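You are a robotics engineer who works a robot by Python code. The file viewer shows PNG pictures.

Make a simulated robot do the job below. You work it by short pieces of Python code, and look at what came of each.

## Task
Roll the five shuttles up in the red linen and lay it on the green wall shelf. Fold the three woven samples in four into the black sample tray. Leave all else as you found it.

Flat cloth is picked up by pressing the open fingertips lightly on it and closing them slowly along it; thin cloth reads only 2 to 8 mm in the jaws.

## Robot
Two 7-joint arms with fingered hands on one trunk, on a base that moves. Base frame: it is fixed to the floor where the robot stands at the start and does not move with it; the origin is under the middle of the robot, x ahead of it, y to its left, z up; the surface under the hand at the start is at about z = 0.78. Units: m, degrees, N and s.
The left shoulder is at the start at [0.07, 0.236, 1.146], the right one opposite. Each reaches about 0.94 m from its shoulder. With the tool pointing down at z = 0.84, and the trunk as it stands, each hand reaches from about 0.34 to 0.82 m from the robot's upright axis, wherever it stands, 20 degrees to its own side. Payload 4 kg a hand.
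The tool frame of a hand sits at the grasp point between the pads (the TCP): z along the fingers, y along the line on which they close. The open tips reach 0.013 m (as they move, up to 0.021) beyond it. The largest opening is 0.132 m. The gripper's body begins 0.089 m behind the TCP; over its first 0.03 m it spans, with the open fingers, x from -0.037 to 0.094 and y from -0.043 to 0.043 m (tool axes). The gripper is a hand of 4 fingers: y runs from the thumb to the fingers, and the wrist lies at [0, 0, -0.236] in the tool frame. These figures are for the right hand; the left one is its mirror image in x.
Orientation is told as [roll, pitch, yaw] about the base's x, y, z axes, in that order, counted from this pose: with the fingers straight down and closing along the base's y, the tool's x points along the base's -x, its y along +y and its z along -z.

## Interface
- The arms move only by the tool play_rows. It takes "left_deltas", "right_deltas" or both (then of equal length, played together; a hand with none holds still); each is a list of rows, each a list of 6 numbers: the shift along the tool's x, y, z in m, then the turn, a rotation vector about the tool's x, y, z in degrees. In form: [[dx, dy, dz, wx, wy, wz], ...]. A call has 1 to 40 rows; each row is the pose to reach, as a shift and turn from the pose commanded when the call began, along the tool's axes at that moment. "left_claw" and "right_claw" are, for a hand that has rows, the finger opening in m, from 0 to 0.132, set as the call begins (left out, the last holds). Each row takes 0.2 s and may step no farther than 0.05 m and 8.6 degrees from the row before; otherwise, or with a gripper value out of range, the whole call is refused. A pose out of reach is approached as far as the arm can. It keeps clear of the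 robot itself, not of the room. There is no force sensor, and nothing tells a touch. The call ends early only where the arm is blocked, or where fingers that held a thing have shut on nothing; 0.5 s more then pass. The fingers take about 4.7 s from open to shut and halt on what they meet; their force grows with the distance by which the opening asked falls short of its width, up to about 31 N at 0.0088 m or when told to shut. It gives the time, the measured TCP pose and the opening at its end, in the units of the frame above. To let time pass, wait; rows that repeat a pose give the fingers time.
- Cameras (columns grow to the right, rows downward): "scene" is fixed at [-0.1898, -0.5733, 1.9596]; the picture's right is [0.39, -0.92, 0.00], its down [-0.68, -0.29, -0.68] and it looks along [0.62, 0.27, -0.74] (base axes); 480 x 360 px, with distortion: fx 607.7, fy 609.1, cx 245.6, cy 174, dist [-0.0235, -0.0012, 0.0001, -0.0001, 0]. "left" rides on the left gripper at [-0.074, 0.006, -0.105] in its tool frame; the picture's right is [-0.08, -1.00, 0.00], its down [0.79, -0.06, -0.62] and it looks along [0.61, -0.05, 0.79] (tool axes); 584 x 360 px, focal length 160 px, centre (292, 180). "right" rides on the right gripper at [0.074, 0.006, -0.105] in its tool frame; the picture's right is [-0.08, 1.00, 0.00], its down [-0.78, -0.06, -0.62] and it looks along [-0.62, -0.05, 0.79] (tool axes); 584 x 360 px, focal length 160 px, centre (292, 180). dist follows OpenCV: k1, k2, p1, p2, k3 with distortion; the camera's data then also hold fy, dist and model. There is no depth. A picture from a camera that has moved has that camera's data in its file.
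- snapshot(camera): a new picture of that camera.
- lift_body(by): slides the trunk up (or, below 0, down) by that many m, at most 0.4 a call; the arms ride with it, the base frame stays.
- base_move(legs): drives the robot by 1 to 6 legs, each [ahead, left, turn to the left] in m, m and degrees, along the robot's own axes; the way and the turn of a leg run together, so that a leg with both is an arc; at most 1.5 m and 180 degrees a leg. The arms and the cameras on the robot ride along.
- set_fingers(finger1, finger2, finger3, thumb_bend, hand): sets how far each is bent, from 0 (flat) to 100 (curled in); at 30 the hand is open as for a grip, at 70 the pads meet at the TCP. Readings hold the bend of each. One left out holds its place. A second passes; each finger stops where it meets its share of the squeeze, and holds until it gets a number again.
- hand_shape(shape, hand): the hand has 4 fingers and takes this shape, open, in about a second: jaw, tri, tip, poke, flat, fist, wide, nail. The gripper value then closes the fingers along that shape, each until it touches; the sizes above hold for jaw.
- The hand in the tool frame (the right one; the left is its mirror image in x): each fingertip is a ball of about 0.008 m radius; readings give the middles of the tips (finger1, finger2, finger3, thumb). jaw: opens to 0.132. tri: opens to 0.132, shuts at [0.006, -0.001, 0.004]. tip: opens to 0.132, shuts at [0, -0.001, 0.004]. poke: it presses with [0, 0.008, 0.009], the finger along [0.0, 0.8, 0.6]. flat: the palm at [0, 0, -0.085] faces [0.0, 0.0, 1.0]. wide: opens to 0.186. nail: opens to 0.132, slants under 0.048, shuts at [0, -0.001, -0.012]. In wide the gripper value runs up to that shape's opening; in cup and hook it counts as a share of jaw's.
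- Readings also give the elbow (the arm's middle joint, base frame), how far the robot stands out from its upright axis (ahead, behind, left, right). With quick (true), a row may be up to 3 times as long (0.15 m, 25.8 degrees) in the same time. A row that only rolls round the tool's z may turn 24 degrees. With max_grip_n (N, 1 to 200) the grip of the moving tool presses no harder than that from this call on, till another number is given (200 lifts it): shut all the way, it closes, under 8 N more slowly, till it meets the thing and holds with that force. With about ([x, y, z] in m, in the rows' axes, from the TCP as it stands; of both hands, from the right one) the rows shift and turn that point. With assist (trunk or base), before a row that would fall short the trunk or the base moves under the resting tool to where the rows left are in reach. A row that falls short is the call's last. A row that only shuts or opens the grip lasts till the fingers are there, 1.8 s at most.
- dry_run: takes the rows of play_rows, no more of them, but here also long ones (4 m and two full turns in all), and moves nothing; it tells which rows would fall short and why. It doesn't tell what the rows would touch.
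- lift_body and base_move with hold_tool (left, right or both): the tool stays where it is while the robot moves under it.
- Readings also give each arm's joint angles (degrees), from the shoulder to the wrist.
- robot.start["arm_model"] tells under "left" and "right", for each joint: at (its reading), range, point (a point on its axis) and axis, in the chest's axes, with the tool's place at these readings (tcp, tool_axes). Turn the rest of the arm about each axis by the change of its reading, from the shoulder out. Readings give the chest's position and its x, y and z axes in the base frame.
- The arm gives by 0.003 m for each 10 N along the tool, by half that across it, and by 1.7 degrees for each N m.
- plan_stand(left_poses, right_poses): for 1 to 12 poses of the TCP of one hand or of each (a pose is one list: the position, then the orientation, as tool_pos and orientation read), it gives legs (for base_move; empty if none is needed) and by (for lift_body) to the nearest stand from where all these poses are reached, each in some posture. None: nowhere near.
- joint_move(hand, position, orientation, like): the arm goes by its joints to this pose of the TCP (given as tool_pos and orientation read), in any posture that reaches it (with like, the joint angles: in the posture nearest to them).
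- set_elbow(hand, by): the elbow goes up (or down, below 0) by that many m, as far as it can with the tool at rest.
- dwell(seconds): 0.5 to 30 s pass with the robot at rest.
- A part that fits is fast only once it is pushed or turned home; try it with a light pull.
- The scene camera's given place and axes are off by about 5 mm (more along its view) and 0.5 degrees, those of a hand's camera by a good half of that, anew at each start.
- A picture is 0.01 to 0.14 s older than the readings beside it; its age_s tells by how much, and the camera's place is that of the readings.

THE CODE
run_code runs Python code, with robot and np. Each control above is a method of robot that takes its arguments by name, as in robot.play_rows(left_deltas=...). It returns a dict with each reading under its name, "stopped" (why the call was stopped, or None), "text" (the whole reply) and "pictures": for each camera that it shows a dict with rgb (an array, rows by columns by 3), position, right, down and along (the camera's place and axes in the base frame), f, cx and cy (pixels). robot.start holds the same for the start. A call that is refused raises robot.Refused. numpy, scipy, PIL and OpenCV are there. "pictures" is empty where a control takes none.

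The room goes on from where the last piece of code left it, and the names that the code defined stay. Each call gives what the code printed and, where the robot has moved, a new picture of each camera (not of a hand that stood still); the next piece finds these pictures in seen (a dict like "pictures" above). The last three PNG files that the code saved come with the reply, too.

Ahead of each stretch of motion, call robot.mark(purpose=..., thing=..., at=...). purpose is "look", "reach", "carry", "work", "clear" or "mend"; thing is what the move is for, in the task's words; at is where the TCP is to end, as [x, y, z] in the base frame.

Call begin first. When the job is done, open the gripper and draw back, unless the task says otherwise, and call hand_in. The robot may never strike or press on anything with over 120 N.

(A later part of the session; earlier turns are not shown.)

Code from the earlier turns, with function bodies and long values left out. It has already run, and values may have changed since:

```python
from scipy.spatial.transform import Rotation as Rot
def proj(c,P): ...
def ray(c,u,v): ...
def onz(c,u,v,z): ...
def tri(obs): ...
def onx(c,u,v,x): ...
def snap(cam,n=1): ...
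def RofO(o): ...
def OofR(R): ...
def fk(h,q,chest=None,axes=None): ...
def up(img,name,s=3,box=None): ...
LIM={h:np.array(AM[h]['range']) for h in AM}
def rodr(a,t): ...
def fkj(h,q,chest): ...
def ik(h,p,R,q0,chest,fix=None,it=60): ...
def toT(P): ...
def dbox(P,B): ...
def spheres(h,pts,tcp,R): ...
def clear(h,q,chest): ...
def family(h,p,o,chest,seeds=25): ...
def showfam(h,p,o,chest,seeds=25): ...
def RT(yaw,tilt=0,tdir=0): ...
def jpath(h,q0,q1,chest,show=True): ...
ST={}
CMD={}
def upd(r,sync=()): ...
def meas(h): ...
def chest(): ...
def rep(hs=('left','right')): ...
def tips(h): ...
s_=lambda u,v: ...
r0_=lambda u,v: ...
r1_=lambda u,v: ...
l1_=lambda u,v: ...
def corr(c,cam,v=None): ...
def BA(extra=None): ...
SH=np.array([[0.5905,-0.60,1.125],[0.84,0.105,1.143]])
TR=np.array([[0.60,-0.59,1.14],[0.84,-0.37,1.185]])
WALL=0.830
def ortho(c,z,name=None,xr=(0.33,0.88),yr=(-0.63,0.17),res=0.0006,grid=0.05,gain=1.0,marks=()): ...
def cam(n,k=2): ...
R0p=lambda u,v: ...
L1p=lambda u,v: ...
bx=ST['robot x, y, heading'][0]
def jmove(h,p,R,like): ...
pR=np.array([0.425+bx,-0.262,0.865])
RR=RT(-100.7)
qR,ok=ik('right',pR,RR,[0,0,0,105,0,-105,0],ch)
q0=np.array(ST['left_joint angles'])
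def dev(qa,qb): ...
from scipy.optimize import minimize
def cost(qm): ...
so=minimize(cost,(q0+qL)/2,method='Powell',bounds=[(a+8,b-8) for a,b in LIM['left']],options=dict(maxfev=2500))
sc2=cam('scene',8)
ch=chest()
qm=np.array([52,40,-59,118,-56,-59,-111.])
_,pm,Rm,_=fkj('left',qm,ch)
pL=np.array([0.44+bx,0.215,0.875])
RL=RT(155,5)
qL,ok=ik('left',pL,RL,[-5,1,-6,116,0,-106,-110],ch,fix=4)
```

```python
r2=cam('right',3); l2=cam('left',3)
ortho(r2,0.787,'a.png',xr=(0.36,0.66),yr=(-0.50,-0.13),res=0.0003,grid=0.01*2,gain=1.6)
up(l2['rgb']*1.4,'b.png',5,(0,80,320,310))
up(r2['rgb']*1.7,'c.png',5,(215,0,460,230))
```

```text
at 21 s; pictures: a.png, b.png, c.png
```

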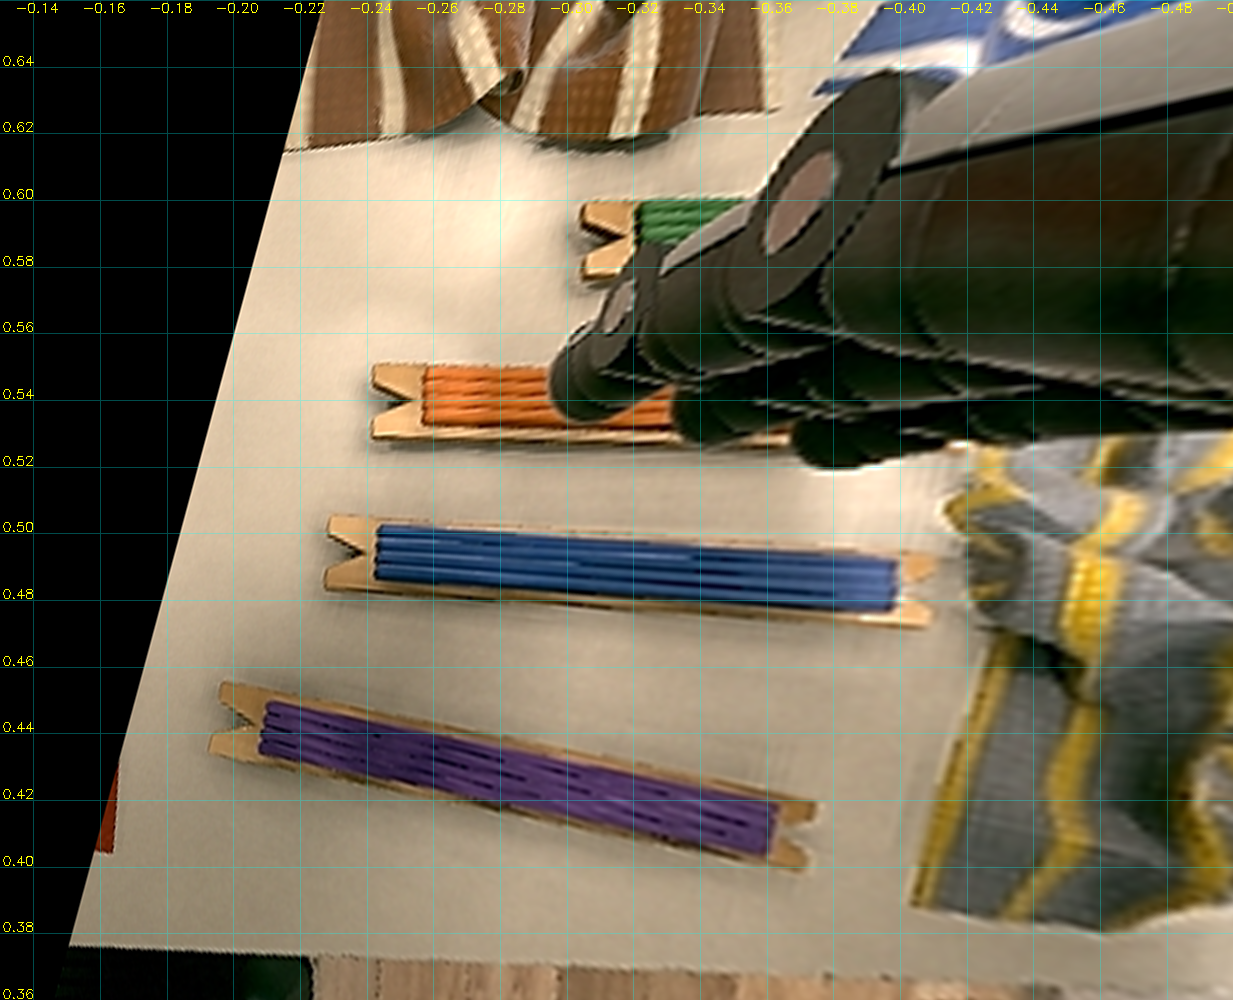

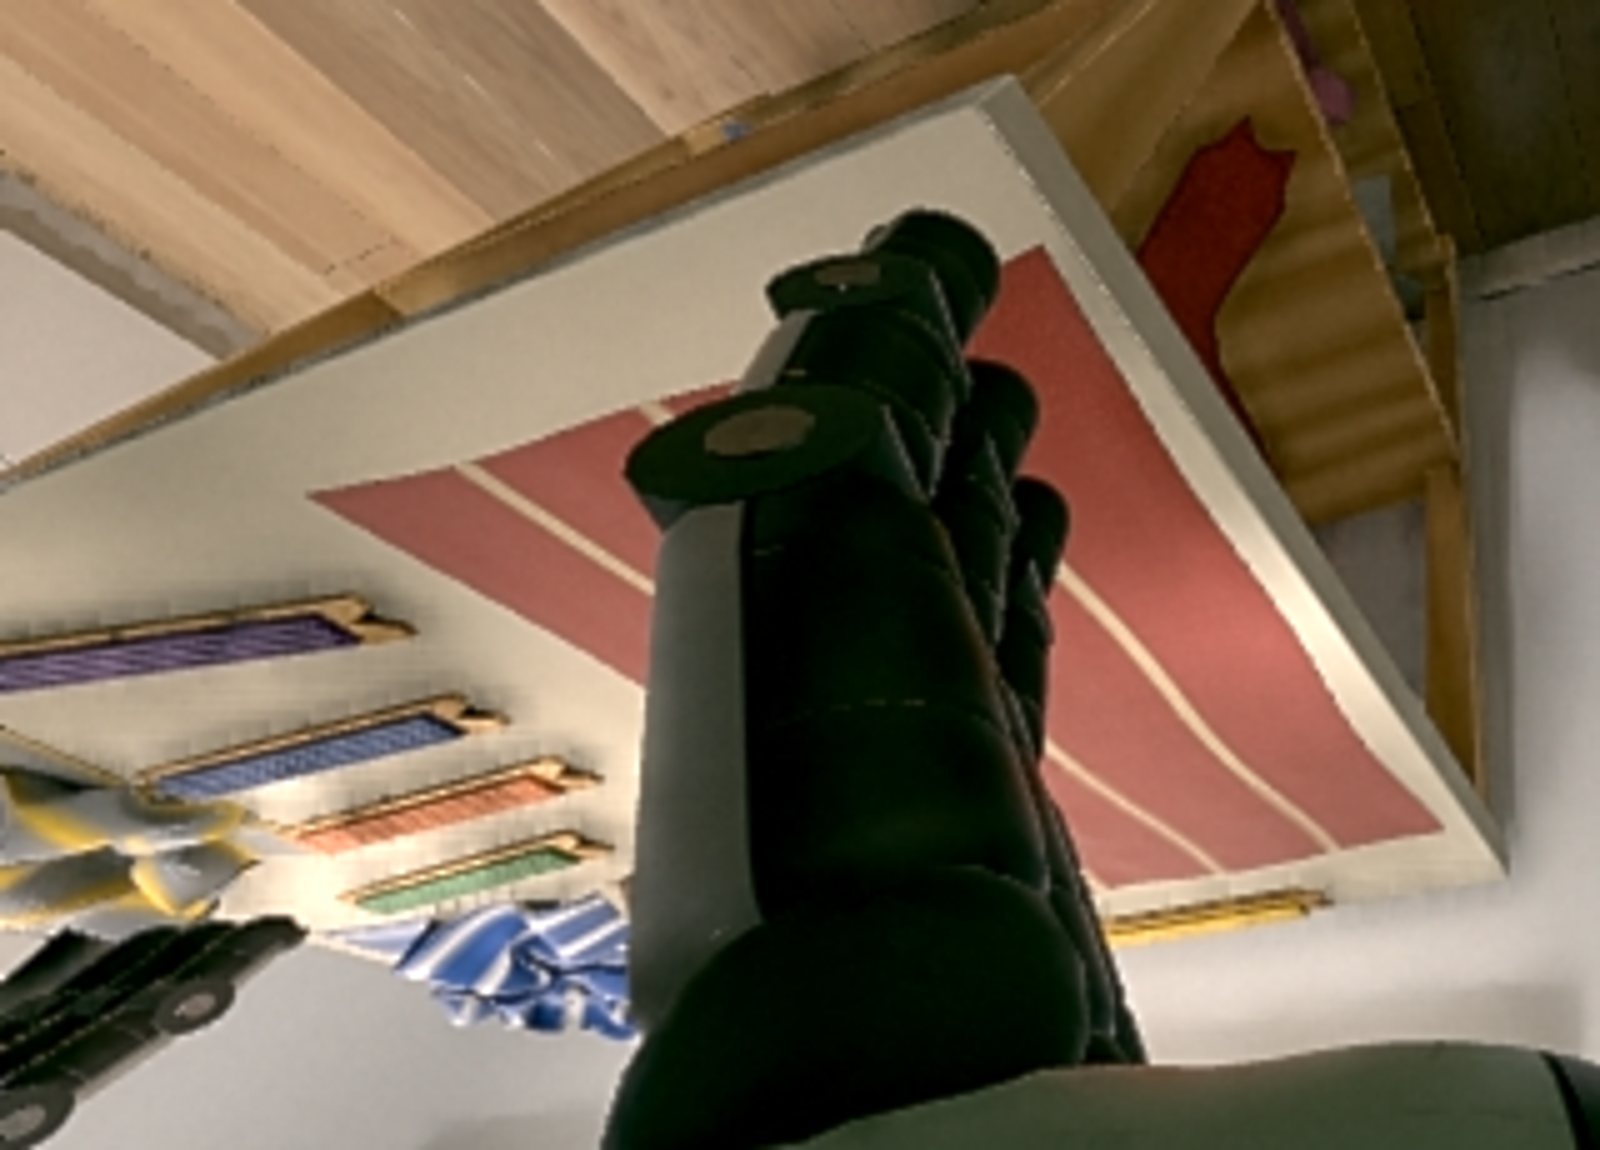

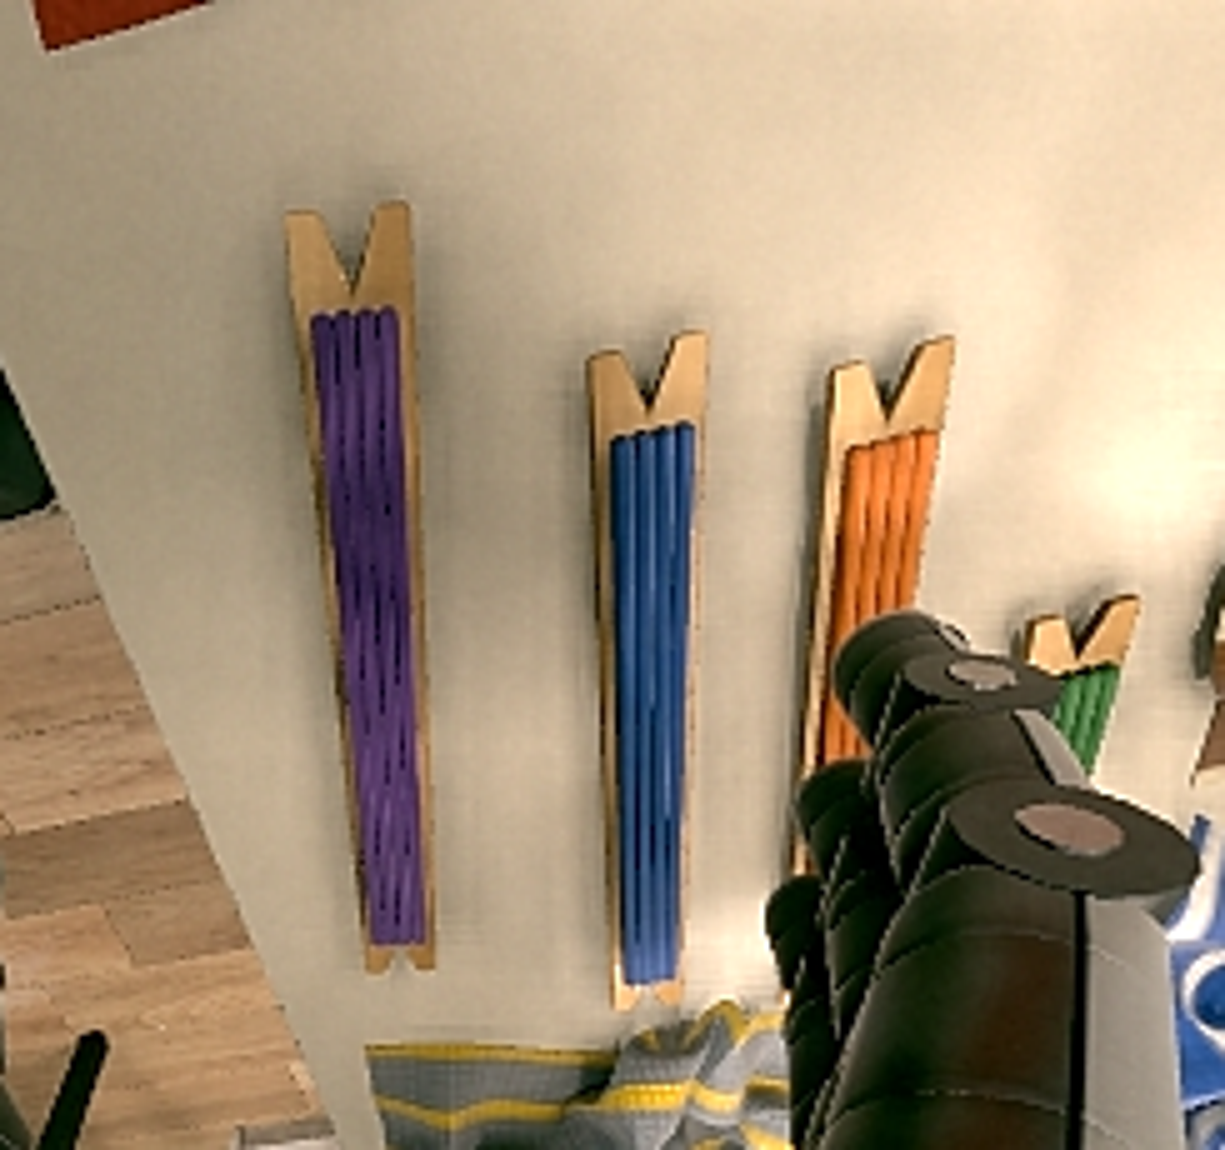

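```python
from scipy.interpolate import PchipInterpolator
def build(h,wps,ns):
    p0,Rs=CMD[h]; T=np.r_[0,np.cumsum(ns)]
    P=[p0]; V=[np.zeros(3)]
    for w in wps:
        if w is None: P.append(P[-1]); V.append(V[-1]); continue
        P.append(np.array(w[0],float)); V.append(V[-1] if w[1] is None else Rot.from_matrix(Rs.T@w[1]).as_rotvec())
    Y=np.c_[np.array(P),np.array(V)]
    f=PchipInterpolator(np.r_[-1,T,T[-1]+1],np.vstack([Y[0],Y,Y[-1]]),axis=0)
    Z=f(np.arange(1,T[-1]+1))
    rows=np.c_[(Z[:,:3]-p0)@Rs,np.degrees(Z[:,3:])]
    poses=[(z[:3],Rs@Rot.from_rotvec(z[3:]).as_matrix()) for z in Z]
    return rows,poses
def handclr(p,R,w=0.05):
    b=max(0.046,w/2+0.02)
    pts=np.array([[sx*0.035,sy*bb,z] for sx in(-1,1) for sy in(-1,1) for z,bb in((0.015,w/2+0.016),(-0.04,b),(-0.09,0.046))])@R.T+p
    P=toT(pts); return min(dbox(P,SH).min(),dbox(P,TR).min()),(WALL-P[:,0]).min()
def check(h,poses,w):
    q=np.array(ST[h+'_joint angles'],float); ch=chest(); prev=CMD[h]; ms=ma=0; cs=[]; bad=[]
    off=meas(h)[0]-fkj(h,q,ch)[1]
    for i,(p,R) in enumerate(poses):
        ms=max(ms,np.linalg.norm(p-prev[0])); ma=max(ma,np.degrees(Rot.from_matrix(prev[1].T@R).magnitude())); prev=(p,R)
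        q,ok=ik(h,p-off,R,q,ch); cs.append(list(clear(h,q,ch+off))+list(handclr(p,R,w)))
        if not ok: bad.append(i)
    cs=np.array(cs)
    print(' ',h,'n',len(poses),'step %.3f %.1f'%(ms,ma),'min clr arm/shelf,arm/wall,hand/shelf,hand/wall',cs.min(0).round(3),'ikfail',bad,'q_end',q.round(0))
    return cs.min(0),ms,ma
def go(ns,L=None,R=None,lc=None,rc=None,grip=None,dry=False,minclr=0.008,assist=None):
    kw={}; P={}; okk=True
    for h,w,c in (('left',L,lc),('right',R,rc)):
        if w is None: continue
        rows,poses=build(h,w,ns); P[h]=poses; kw[h+'_deltas']=rows.round(5).tolist()
        if c is not None: kw[h+'_claw']=float(c)
        cs,ms,ma=check(h,poses,max(c or 0,ST[h+'_gripper_width']))
        if cs[0]<minclr or cs[1]<min(minclr,0.005) or ms>0.05 or ma>8.6: okk=False
    d=robot.dry_run(**{k:v for k,v in kw.items() if 'deltas' in k})
    if 'every row is in reach' not in d['text']: print('DRY:',d['text']); okk=okk and (assist is not None)
    if dry: return okk
    if not okk: raise RuntimeError('plan not ok, nothing moved')
    if grip is not None: kw['max_grip_n']=grip
    if assist: kw['assist']=assist
    r=upd(robot.play_rows(**kw))
    for h in P: CMD[h]=(P[h][-1][0].copy(),P[h][-1][1].copy())
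    rep(list(P))
    if r.get('stopped'):
        print(r['text'][:400]); raise RuntimeError('stopped')
    return r
robot.mark(purpose='reach',thing='purple shuttle',at=[0.427,-0.283,0.798])
Rp=RT(-101.0)
go([12,4],R=[([0.427,-0.283,0.824],Rp),([0.427,-0.283,0.812],Rp)],rc=0.036)
print(ST['right_fingertips'],ST['right_bend']); print(tips('right').round(4))
r3=cam('right',2); up(r3['rgb']*1.7,'c.png',4,(140,0,440,300))
```

```text
right n 16 step 0.005 0.1 min clr arm/shelf,arm/wall,hand/shelf,hand/wall [0.11  0.348 0.199 0.302] ikfail [] q_end [  -6.    0.    4.  108.    4. -102.    3.]
right p [ 0.4263 -0.2825  0.8124] o [-0.1, 0.0, -101.2] err [-0.7  0.5  0.4] [ 0.   0.1 -0.2] w 0.0354 q [  -6    0    4  108    4 -102    4] clr [0.128 0.35 ]
t 26.9 base [0.0053, -0.0178, 0.1] chest [0.0057, -0.0162, 1.3562]
[[0.0231, 0.0254, 0.0048], [0.0007, 0.0261, 0.005], [-0.0228, 0.0251, 0.0058], [-0.0006, -0.0288, 0.004]] [59.0, 59.0, 59.0, 59.0]
[[ 0.4557 -0.2648  0.8076]
 [ 0.452  -0.2869  0.8074]
 [ 0.4465 -0.3097  0.8066]
 [ 0.3979 -0.2775  0.8085]]
at 27 s; pictures: scene, right, c.png
```

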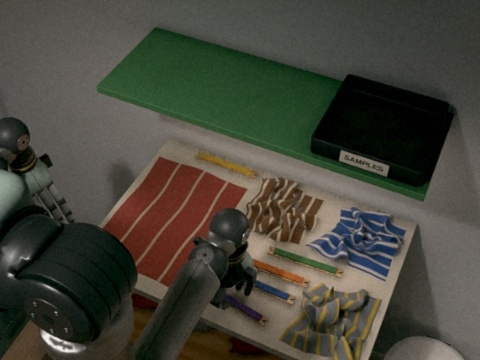

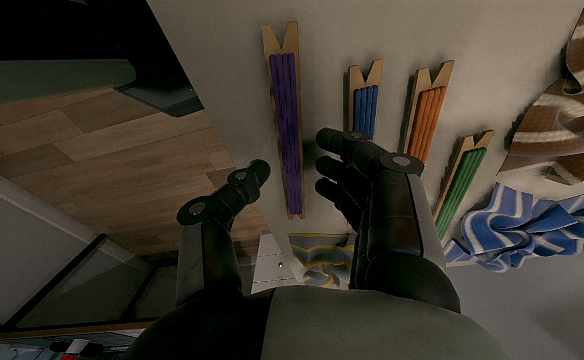

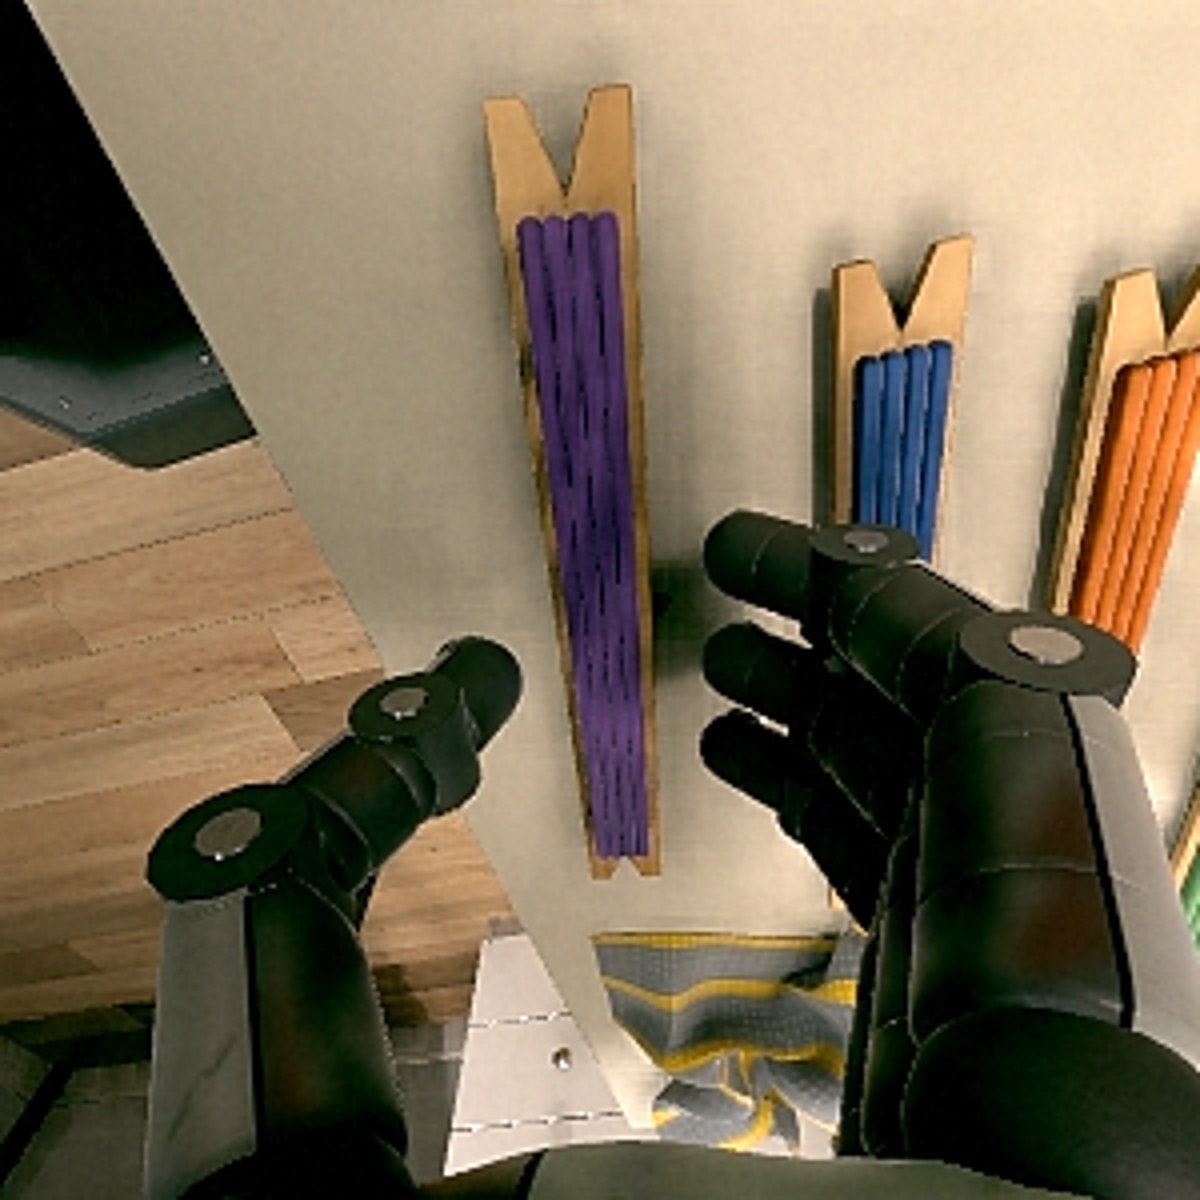

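```python
A=lambda u,v:(r2,215+u/5,v/5); B=lambda u,v:(r3,140+u/4,v/4)
for n,a,b in [('tipNL',A(286,211),B(484,99)),('tipFL',A(410,202),B(631,85)),('notch',A(351,294),B(565,196)),('tipNR',A(368,972),B(594,878)),('tipFR',A(434,966),B(660,874)),('gray',A(366,1046),B(593,936)),('blue notch',A(648,413),B(902,333)),('blue tip',A(708,331),B(972,236))]:
    p,e=tri([a,b]); print(n,p.round(4),np.round(e,4), onz(*b,0.787).round(4))
for t in tips('right'): print((proj(r3,t)-[140,0])*4)
```

```text
tipNL [ 0.4342 -0.1916  0.7811] [0.0001 0.0001] [ 0.4347 -0.1925  0.787 ]
tipFL [ 0.4563 -0.1963  0.7817] [0.0002 0.0002] [ 0.4562 -0.1969  0.787 ]
notch [ 0.4423 -0.206   0.7783] [0.0002 0.0002] [ 0.4429 -0.2063  0.787 ]
tipNR [ 0.3998 -0.3679  0.7898] [0.0002 0.0002] [ 0.3989 -0.3714  0.787 ]
tipFR [ 0.4207 -0.3686  0.7924] [0.0004 0.0004] [ 0.42   -0.3753  0.787 ]
gray [ 0.388  -0.4065  0.7841] [0.0002 0.0002] [ 0.3894 -0.4024  0.787 ]
blue notch [ 0.4915 -0.2381  0.7963] [0.0003 0.0003] [ 0.4947 -0.2404  0.787 ]
blue tip [ 0.5055 -0.229   0.7877] [0.0002 0.0002] [ 0.5058 -0.2293  0.787 ]
[723.37930702 561.49529743]
[723.09849236 662.50437139]
[714.91833441 746.74735644]
[461.53839558 688.14468926]
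at 27 s; pictures: none, as the robot has not moved
```

```python
Rp=RT(-101.3); g=np.array([0.4283,-0.284,0.7925])
go([4],R=[(g,Rp)])
print(tips('right').round(4))
go([1],R=[(g,Rp)],rc=0.0,grip=10)
print(ST['right_fingertips'],ST['right_bend'])
robot.mark(purpose='carry',thing='purple shuttle',at=[0.548,-0.042,0.796])
go([3,7,2],R=[(g+[0.002,0.005,0.028],Rp),([0.535,-0.06,0.825],RT(-93.5)),([0.548,-0.043,0.812],RT(-93))])
print(ST['right_fingertips'])
r3=cam('right',2); up(r3['rgb']*1.7,'c.png',4,(140,0,440,300)); ortho(r3,0.782,'a.png',xr=(0.38,0.78),yr=(-0.25,0.15),res=0.0004,grid=0.02,gain=1.5)
```

```text
right n 4 step 0.007 0.1 min clr arm/shelf,arm/wall,hand/shelf,hand/wall [0.128 0.347 0.248 0.34 ] ikfail [] q_end [ -6.   0.   4. 104.   4. -99.   3.]
right p [ 0.4277 -0.2841  0.794 ] o [-0.1, 0.0, -101.2] err [-0.6 -0.1  1.5] [0.  0.1 0.1] w 0.0356 q [ -6   0   4 105   4 -99   3] clr [0.136 0.35 ]
t 28.0 base [0.0053, -0.0178, 0.1] chest [0.0049, -0.016, 1.3564]
[[ 0.4571 -0.2664  0.7892]
 [ 0.4534 -0.2885  0.789 ]
 [ 0.4479 -0.3113  0.7882]
 [ 0.3993 -0.2791  0.7901]]
  right n 1 step 0.000 0.0 min clr arm/shelf,arm/wall,hand/shelf,hand/wall [0.135 0.347 0.263 0.34 ] ikfail [] q_end [ -6.   0.   4. 104.   4. -99.   3.]
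right p [ 0.4277 -0.2838  0.794 ] o [-0.3, 0.0, -101.1] err [-0.6  0.2  1.5] [0.1 0.3 0.2] w 0.0172 q [ -6   0   4 105   4 -99   3] clr [0.135 0.349]
t 29.4 base [0.0053, -0.0178, 0.1] chest [0.0049, -0.0158, 1.3562]
[[0.0223, 0.0149, 0.0049], [-0.0008, 0.0145, 0.0054], [-0.0228, 0.0149, 0.005], [0.0001, -0.0202, 0.0037]] [66.0, 66.0, 66.0, 64.0]
  right n 12 step 0.047 1.6 min clr arm/shelf,arm/wall,hand/shelf,hand/wall [0.038 0.236 0.21  0.234] ikfail [] q_end [ 20.  -8. -23.  74.   5. -96.  22.]
DRY: right hand would fall short: row 12 (row 12: the arm would meet the robot's body; short by 0.004 m and 0.0 degrees; another posture of the arm reaches the last pose; with assist the robot looks for a place from which the rows are in reach)
right fingertips at the last pose, as now bent (base frame): [[0.564, -0.021, 0.807], [0.563, -0.044, 0.807], [0.562, -0.067, 0.807], [0.528, -0.042, 0.808]]
Traceback (most recent call last):
  File "code21", line 8, in <module>
    go([3,7,2],R=[(g+[0.002,0.005,0.028],Rp),([0.535,-0.06,0.825],RT(-93.5)),([0.548,-0.043,0.812],RT(-93))])
    ~~^^^^^^^^^^^^^^^^^^^^^^^^^^^^^^^^^^^^^^^^^^^^^^^^^^^^^^^^^^^^^^^^^^^^^^^^^^^^^^^^^^^^^^^^^^^^^^^^^^^^^^^
  File "code19", line 40, in go
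    if not okk: raise RuntimeError('plan not ok, nothing moved')
                ^^^^^^^^^^^^^^^^^^^^^^^^^^^^^^^^^^^^^^^^^^^^^^^^
RuntimeError: plan not ok, nothing moved
at 29 s; pictures: scene, right
```

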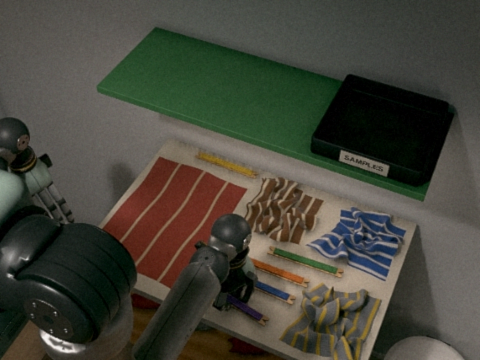

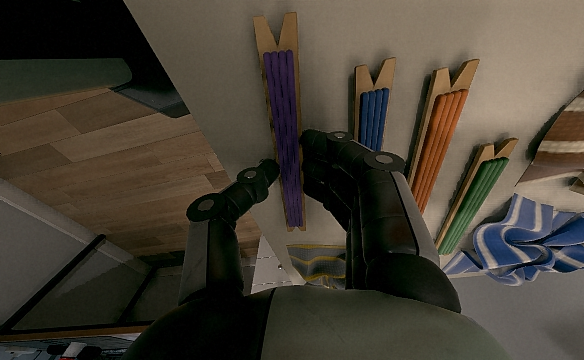

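```python
go([4],R=[(g+[0.01,0.005,0.032],RT(-99))])
upd(robot.base_move(legs=[[0.0,0.08,0]]),('left','right')); rep(['right'])
go([6,2],R=[([0.543,-0.05,0.822],RT(-93.3)),([0.548,-0.043,0.812],RT(-93))])
print(ST['right_fingertips'])
r3=cam('right',2); up(r3['rgb']*1.7,'c.png',4,(140,0,440,300)); ortho(r3,0.782,'a.png',xr=(0.38,0.78),yr=(-0.25,0.15),res=0.0004,grid=0.02,gain=1.5)
```

```text
right n 4 step 0.012 0.8 min clr arm/shelf,arm/wall,hand/shelf,hand/wall [0.111 0.337 0.23  0.332] ikfail [] q_end [  -4.    0.    4.  107.    3. -104.    2.]
right p [ 0.4375 -0.2785  0.8244] o [0.0, 0.1, -99.2] err [-0.8  0.5 -0.1] [ 0.1 -0.  -0.2] w 0.0172 q [  -4    0    3  108    4 -104    3] clr [0.114 0.34 ]
t 30.7 base [0.0053, -0.0178, 0.1] chest [0.0058, -0.016, 1.3562]
right p [ 0.4374 -0.1953  0.8248] o [0.0, 0.1, -99.2] err [0. 0. 0.] [0. 0. 0.] w 0.017 q [  -4    0    4  108    4 -104    3] clr [0.117 0.344]
t 32.3 base [0.0017, 0.0685, 0.0] chest [0.0056, 0.0675, 1.3561]
  right n 8 step 0.042 1.4 min clr arm/shelf,arm/wall,hand/shelf,hand/wall [0.036 0.236 0.212 0.234] ikfail [] q_end [ 16.  -4. -15.  81.   4. -98.  15.]
right p [ 0.5474 -0.0432  0.812 ] o [0.1, -0.1, -93.2] err [-0.6 -0.2  0. ] [-0.1 -0.1 -0.2] w 0.017 q [ 16  -4 -15  82   4 -98  15] clr [0.04  0.237]
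t 34.3 base [0.0017, 0.0683, 0.0] chest [0.0065, 0.0674, 1.3562]
[[0.0234, 0.0134, 0.0055], [0.0, 0.0136, 0.0044], [-0.0225, 0.0143, 0.0053], [-0.0002, -0.0194, 0.0027]]
at 34 s; pictures: scene, right, left, c.png, a.png
```

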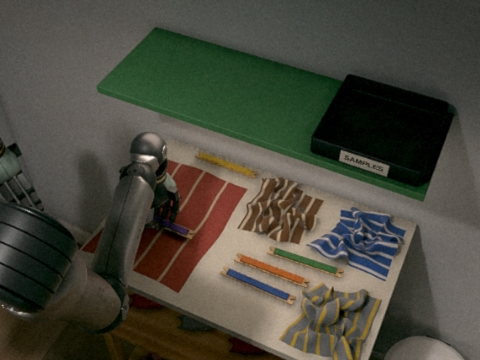

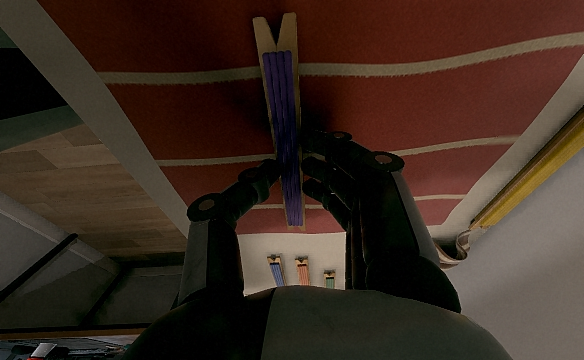

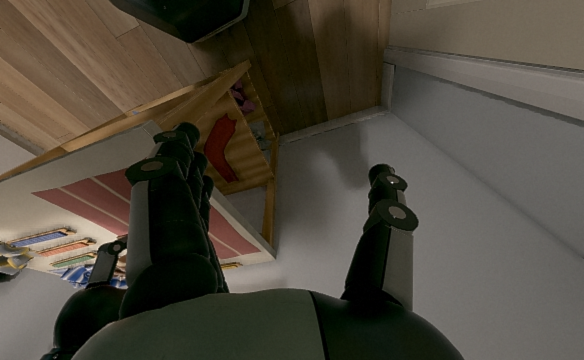

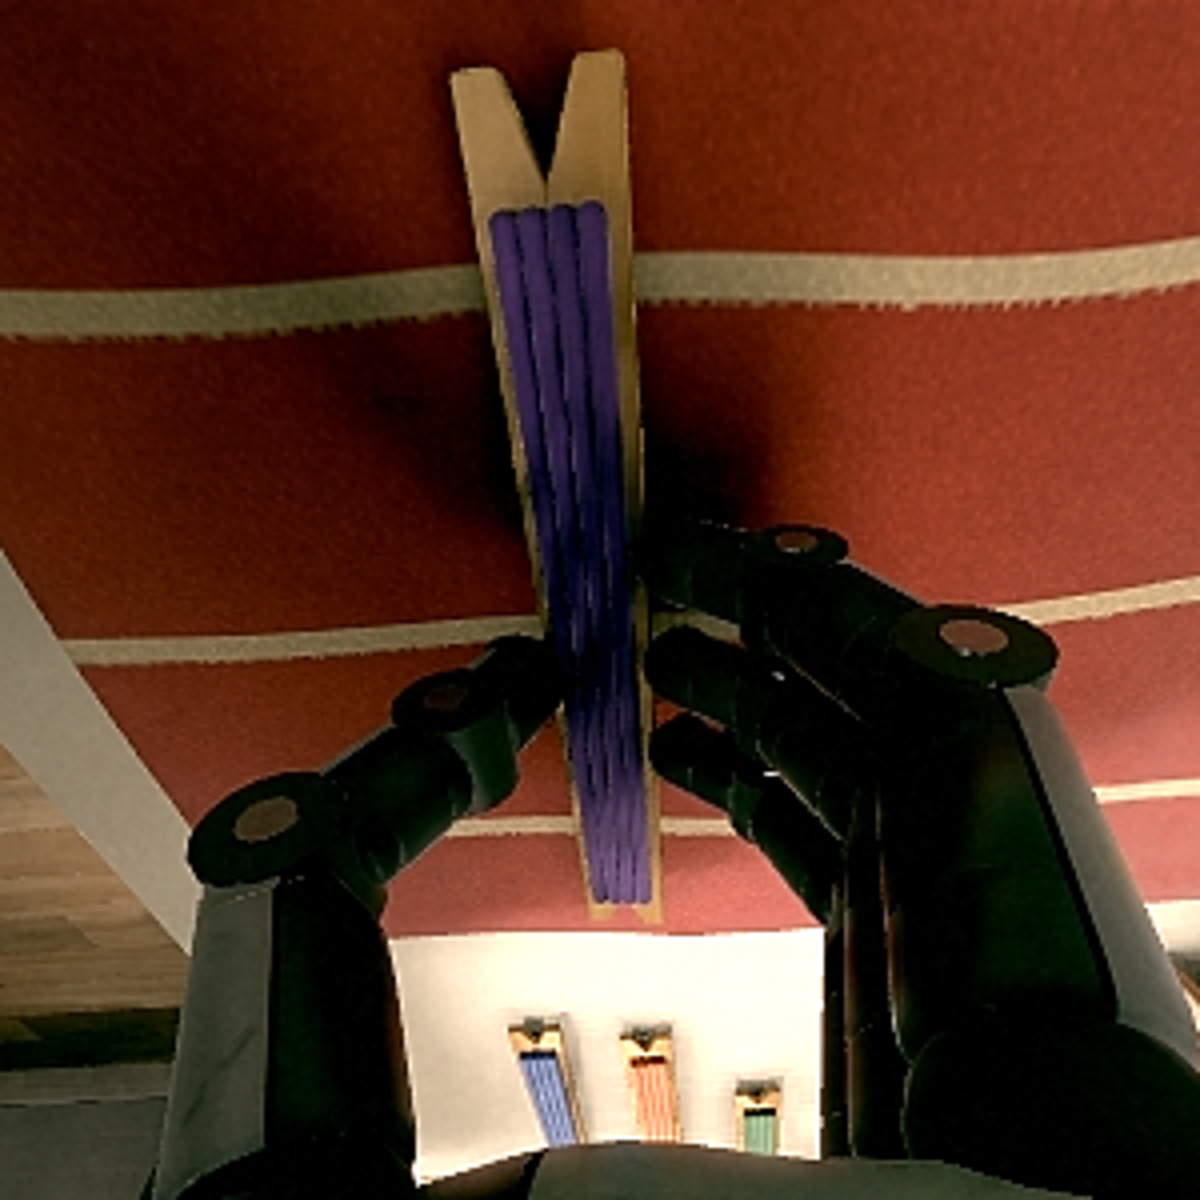

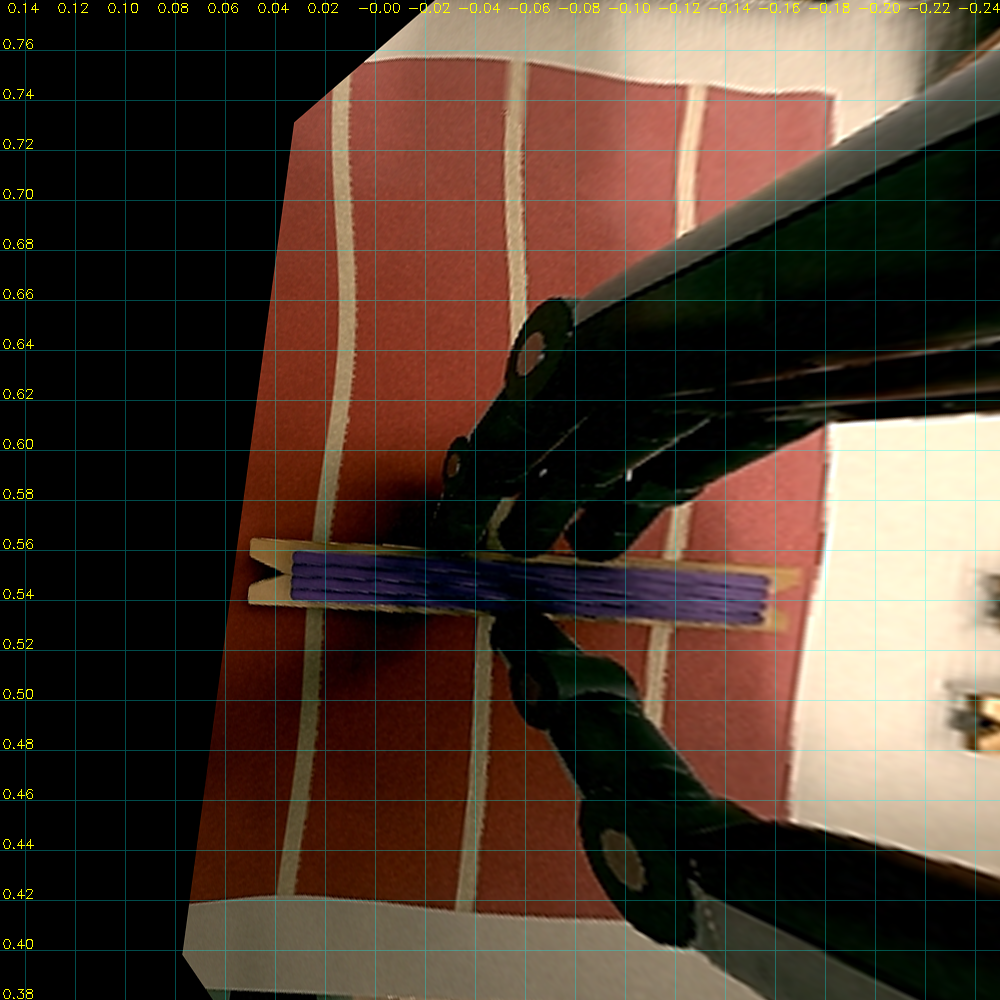

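```python
Rl=RT(-93); pl=np.array([0.548,-0.045,0.797])
go([4],R=[(pl,Rl)])
robot.mark(purpose='clear',thing='purple shuttle',at=[0.545,-0.05,0.822])
go([1],R=[(pl,Rl)],rc=0.034)
robot.mark(purpose='reach',thing='blue shuttle',at=[0.490,-0.319,0.793])
go([3,9,2],R=[(pl+[-0.001,-0.003,0.026],Rl),([0.492,-0.31,0.822],RT(-93.7)),([0.490,-0.319,0.812],RT(-93.7))])
def look(h='right',z=0.788,c=None,half=(0.08,0.14),name='a.png',gain=1.6,res=0.00025,grid=0.01,marks=()):
    p=meas(h)[0] if c is None else c
    im=cam(h,2); ortho(im,z,name,xr=(p[0]-half[0],p[0]+half[0]),yr=(p[1]-half[1],p[1]+half[1]),res=res,grid=grid,gain=gain,marks=[meas(h)[0]]+list(marks)); return im
r3=look(grid=0.02)
```

```text
right n 4 step 0.005 0.0 min clr arm/shelf,arm/wall,hand/shelf,hand/wall [0.044 0.235 0.225 0.234] ikfail [] q_end [ 16.  -4. -15.  79.   4. -96.  14.]
right p [ 0.5481 -0.0451  0.7969] o [0.2, -0.1, -93.2] err [ 0.1 -0.1 -0.1] [-0.1 -0.2 -0.2] w 0.017 q [ 16  -4 -15  79   4 -95  15] clr [0.054 0.237]
t 35.4 base [0.0017, 0.0683, 0.0] chest [0.0064, 0.0673, 1.3562]
  right n 1 step 0.000 0.0 min clr arm/shelf,arm/wall,hand/shelf,hand/wall [0.055 0.235 0.238 0.234] ikfail [] q_end [ 16.  -4. -14.  79.   4. -96.  14.]
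right p [ 0.548  -0.0453  0.797 ] o [0.2, -0.1, -93.2] err [ 0.  -0.3  0. ] [-0.1 -0.2 -0.2] w 0.0347 q [ 16  -4 -15  79   4 -95  15] clr [0.054 0.237]
t 36.8 base [0.0017, 0.0683, 0.0] chest [0.0064, 0.0673, 1.3562]
  right n 14 step 0.042 0.1 min clr arm/shelf,arm/wall,hand/shelf,hand/wall [0.033 0.236 0.212 0.234] ikfail [] q_end [   8.    3.   21.   91.   -4. -100.  -14.]
right p [ 0.4893 -0.3199  0.8115] o [-0.1, 0.0, -93.6] err [-0.7 -0.9 -0.5] [0.  0.1 0.1] w 0.0347 q [   8    2   21   92   -4 -100  -14] clr [0.074 0.287]
t 40.0 base [0.0017, 0.0683, 0.0] chest [0.0057, 0.066, 1.3562]
at 40 s; pictures: scene, right, a.png
```

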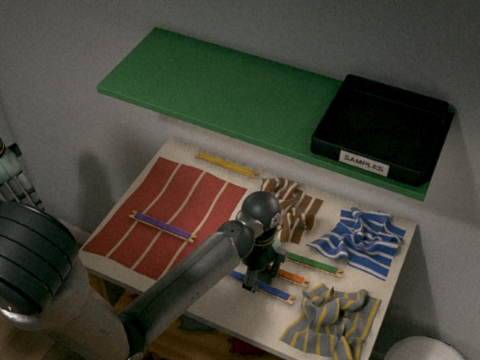

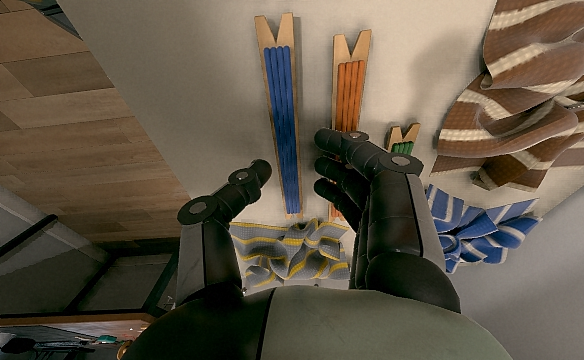

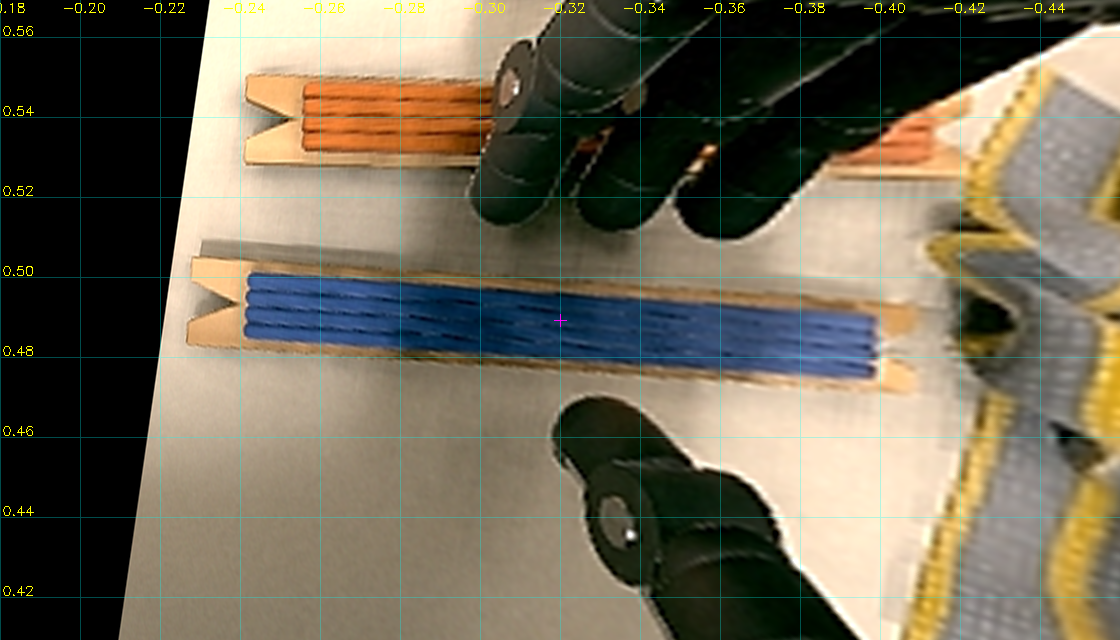

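```python
def pick(g,Rp,name):
    robot.mark(purpose='reach',thing=name,at=[float(x) for x in g])
    go([4],R=[(g,Rp)]); go([1],R=[(g,Rp)],rc=0.0,grip=10)
    print(ST['right_fingertips'])
    if not 0.013<ST['right_gripper_width']<0.024: raise RuntimeError('odd grip')
g=np.array([0.4895,-0.318,0.7925]); Rp=RT(-93.7)
pick(g,Rp,'blue shuttle')
robot.mark(purpose='carry',thing='blue shuttle',at=[0.524,-0.044,0.809])
go([3,9,3],R=[(g+[0.001,0.003,0.03],Rp),([0.522,-0.05,0.824],Rl),([0.5238,-0.044,0.812],Rl)])
r3=look(z=0.79,grid=0.02); print(ST['right_fingertips'])
```

```text
right n 4 step 0.007 0.0 min clr arm/shelf,arm/wall,hand/shelf,hand/wall [0.075 0.284 0.23  0.282] ikfail [] q_end [  8.   3.  21.  89.  -4. -97. -14.]
right p [ 0.489  -0.3191  0.7942] o [-0.1, -0.1, -93.6] err [-0.5 -1.1  1.7] [-0.1  0.1  0.1] w 0.035 q [  8   3  21  89  -4 -97 -14] clr [0.085 0.287]
t 41.3 base [0.0016, 0.0683, 0.0] chest [0.0052, 0.0662, 1.3563]
  right n 1 step 0.000 0.0 min clr arm/shelf,arm/wall,hand/shelf,hand/wall [0.086 0.284 0.246 0.282] ikfail [] q_end [  8.   3.  21.  89.  -4. -97. -14.]
right p [ 0.4888 -0.3188  0.7942] o [-0.2, -0.1, -93.6] err [-0.7 -0.8  1.7] [-0.1  0.2  0.1] w 0.0191 q [  8   3  21  89  -4 -97 -14] clr [0.086 0.287]
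t 43.0 base [0.0017, 0.0683, 0.0] chest [0.0051, 0.0665, 1.3562]
[[0.023, 0.0151, 0.0044], [-0.0004, 0.0151, 0.0049], [-0.0236, 0.0145, 0.0047], [0.0006, -0.0196, 0.0025]]
  right n 15 step 0.043 0.1 min clr arm/shelf,arm/wall,hand/shelf,hand/wall [0.048 0.26  0.212 0.258] ikfail [] q_end [ 12.  -3. -16.  87.   4. -99.  16.]
right p [ 0.524  -0.0446  0.8118] o [0.0, 0.2, -93.2] err [ 0.2 -0.6 -0.2] [ 0.2 -0.  -0.2] w 0.0164 q [ 12  -3 -16  87   4 -99  16] clr [0.055 0.261]
t 46.3 base [0.0017, 0.0683, 0.0] chest [0.006, 0.0673, 1.3562]
[[0.0229, 0.0138, 0.0048], [0.0001, 0.0136, 0.0057], [-0.0228, 0.0145, 0.0044], [-0.0003, -0.0195, 0.0043]]
at 46 s; pictures: scene, right, a.png
```

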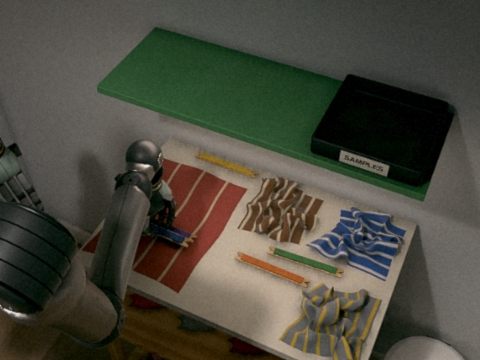

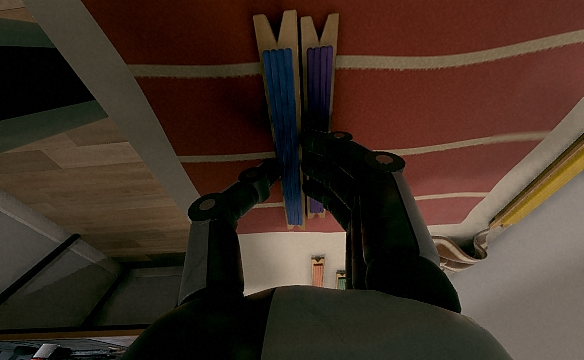

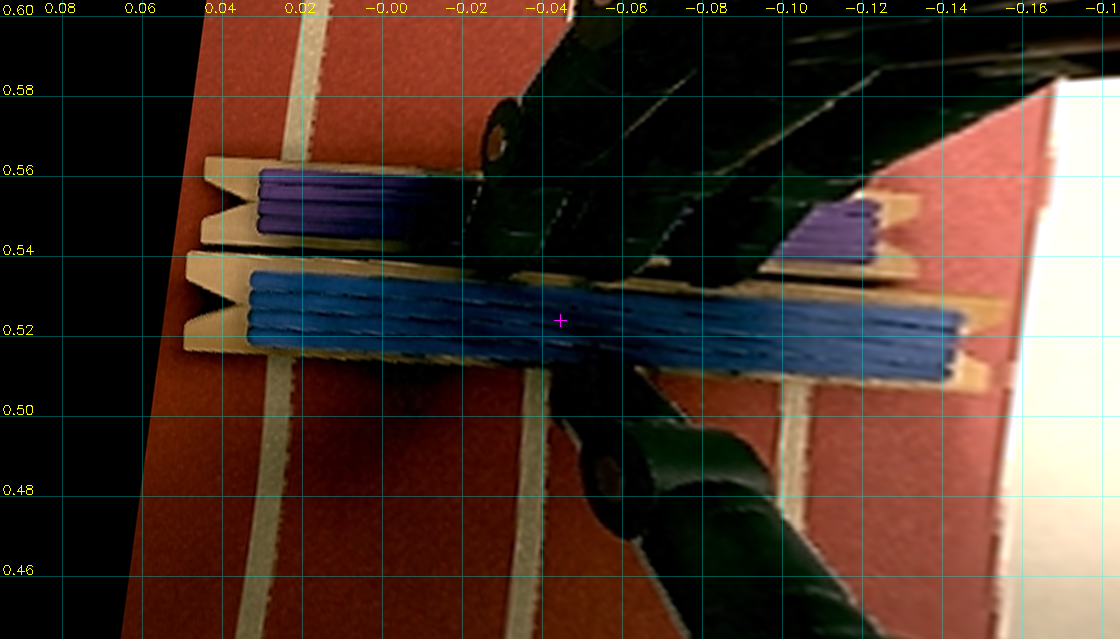

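```python
pl=np.array([0.5236,-0.044,0.8085])
go([2],R=[(pl,Rl)])
robot.mark(purpose='clear',thing='blue shuttle',at=[0.523,-0.05,0.828])
go([1],R=[(pl,Rl)],rc=0.034)
r4=look(z=0.79,grid=0.02,name='b.png')
robot.mark(purpose='reach',thing='orange shuttle',at=[0.539,-0.332,0.793])
go([3,9,2],R=[(pl+[0,-0.004,0.018],Rl),([0.538,-0.322,0.822],RT(-90.7)),([0.539,-0.331,0.812],RT(-90.7))])
r3=look(grid=0.02)
```

```text
right n 2 step 0.002 0.0 min clr arm/shelf,arm/wall,hand/shelf,hand/wall [0.057 0.26  0.226 0.258] ikfail [] q_end [ 12.  -3. -16.  86.   4. -99.  15.]
right p [ 0.5238 -0.0449  0.8085] o [0.0, 0.2, -93.2] err [ 0.2 -0.9  0. ] [ 0.2 -0.  -0.2] w 0.0164 q [ 12  -3 -16  86   4 -98  15] clr [0.058 0.261]
t 47.0 base [0.0017, 0.0683, 0.0] chest [0.006, 0.0672, 1.3562]
  right n 1 step 0.000 0.0 min clr arm/shelf,arm/wall,hand/shelf,hand/wall [0.058 0.26  0.227 0.258] ikfail [] q_end [ 12.  -3. -16.  86.   4. -99.  15.]
right p [ 0.5239 -0.0449  0.8086] o [0.0, 0.2, -93.2] err [ 0.3 -0.9  0.1] [ 0.2 -0.  -0.2] w 0.0324 q [ 12  -3 -16  86   4 -98  15] clr [0.058 0.261]
t 48.4 base [0.0017, 0.0683, 0.0] chest [0.0059, 0.0672, 1.3562]
  right n 14 step 0.043 0.4 min clr arm/shelf,arm/wall,hand/shelf,hand/wall [0.033 0.234 0.209 0.232] ikfail [] q_end [ 16.   5.  20.  80.  -5. -98. -15.]
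right p [ 0.5387 -0.3324  0.8118] o [0.2, 0.2, -90.7] err [-0.3 -1.4 -0.2] [ 0.2 -0.2 -0. ] w 0.0326 q [ 16   5  21  81  -5 -97 -15] clr [0.041 0.237]
t 51.8 base [0.0017, 0.0683, 0.0] chest [0.0062, 0.066, 1.3561]
at 52 s; pictures: scene, right, b.png, a.png
```

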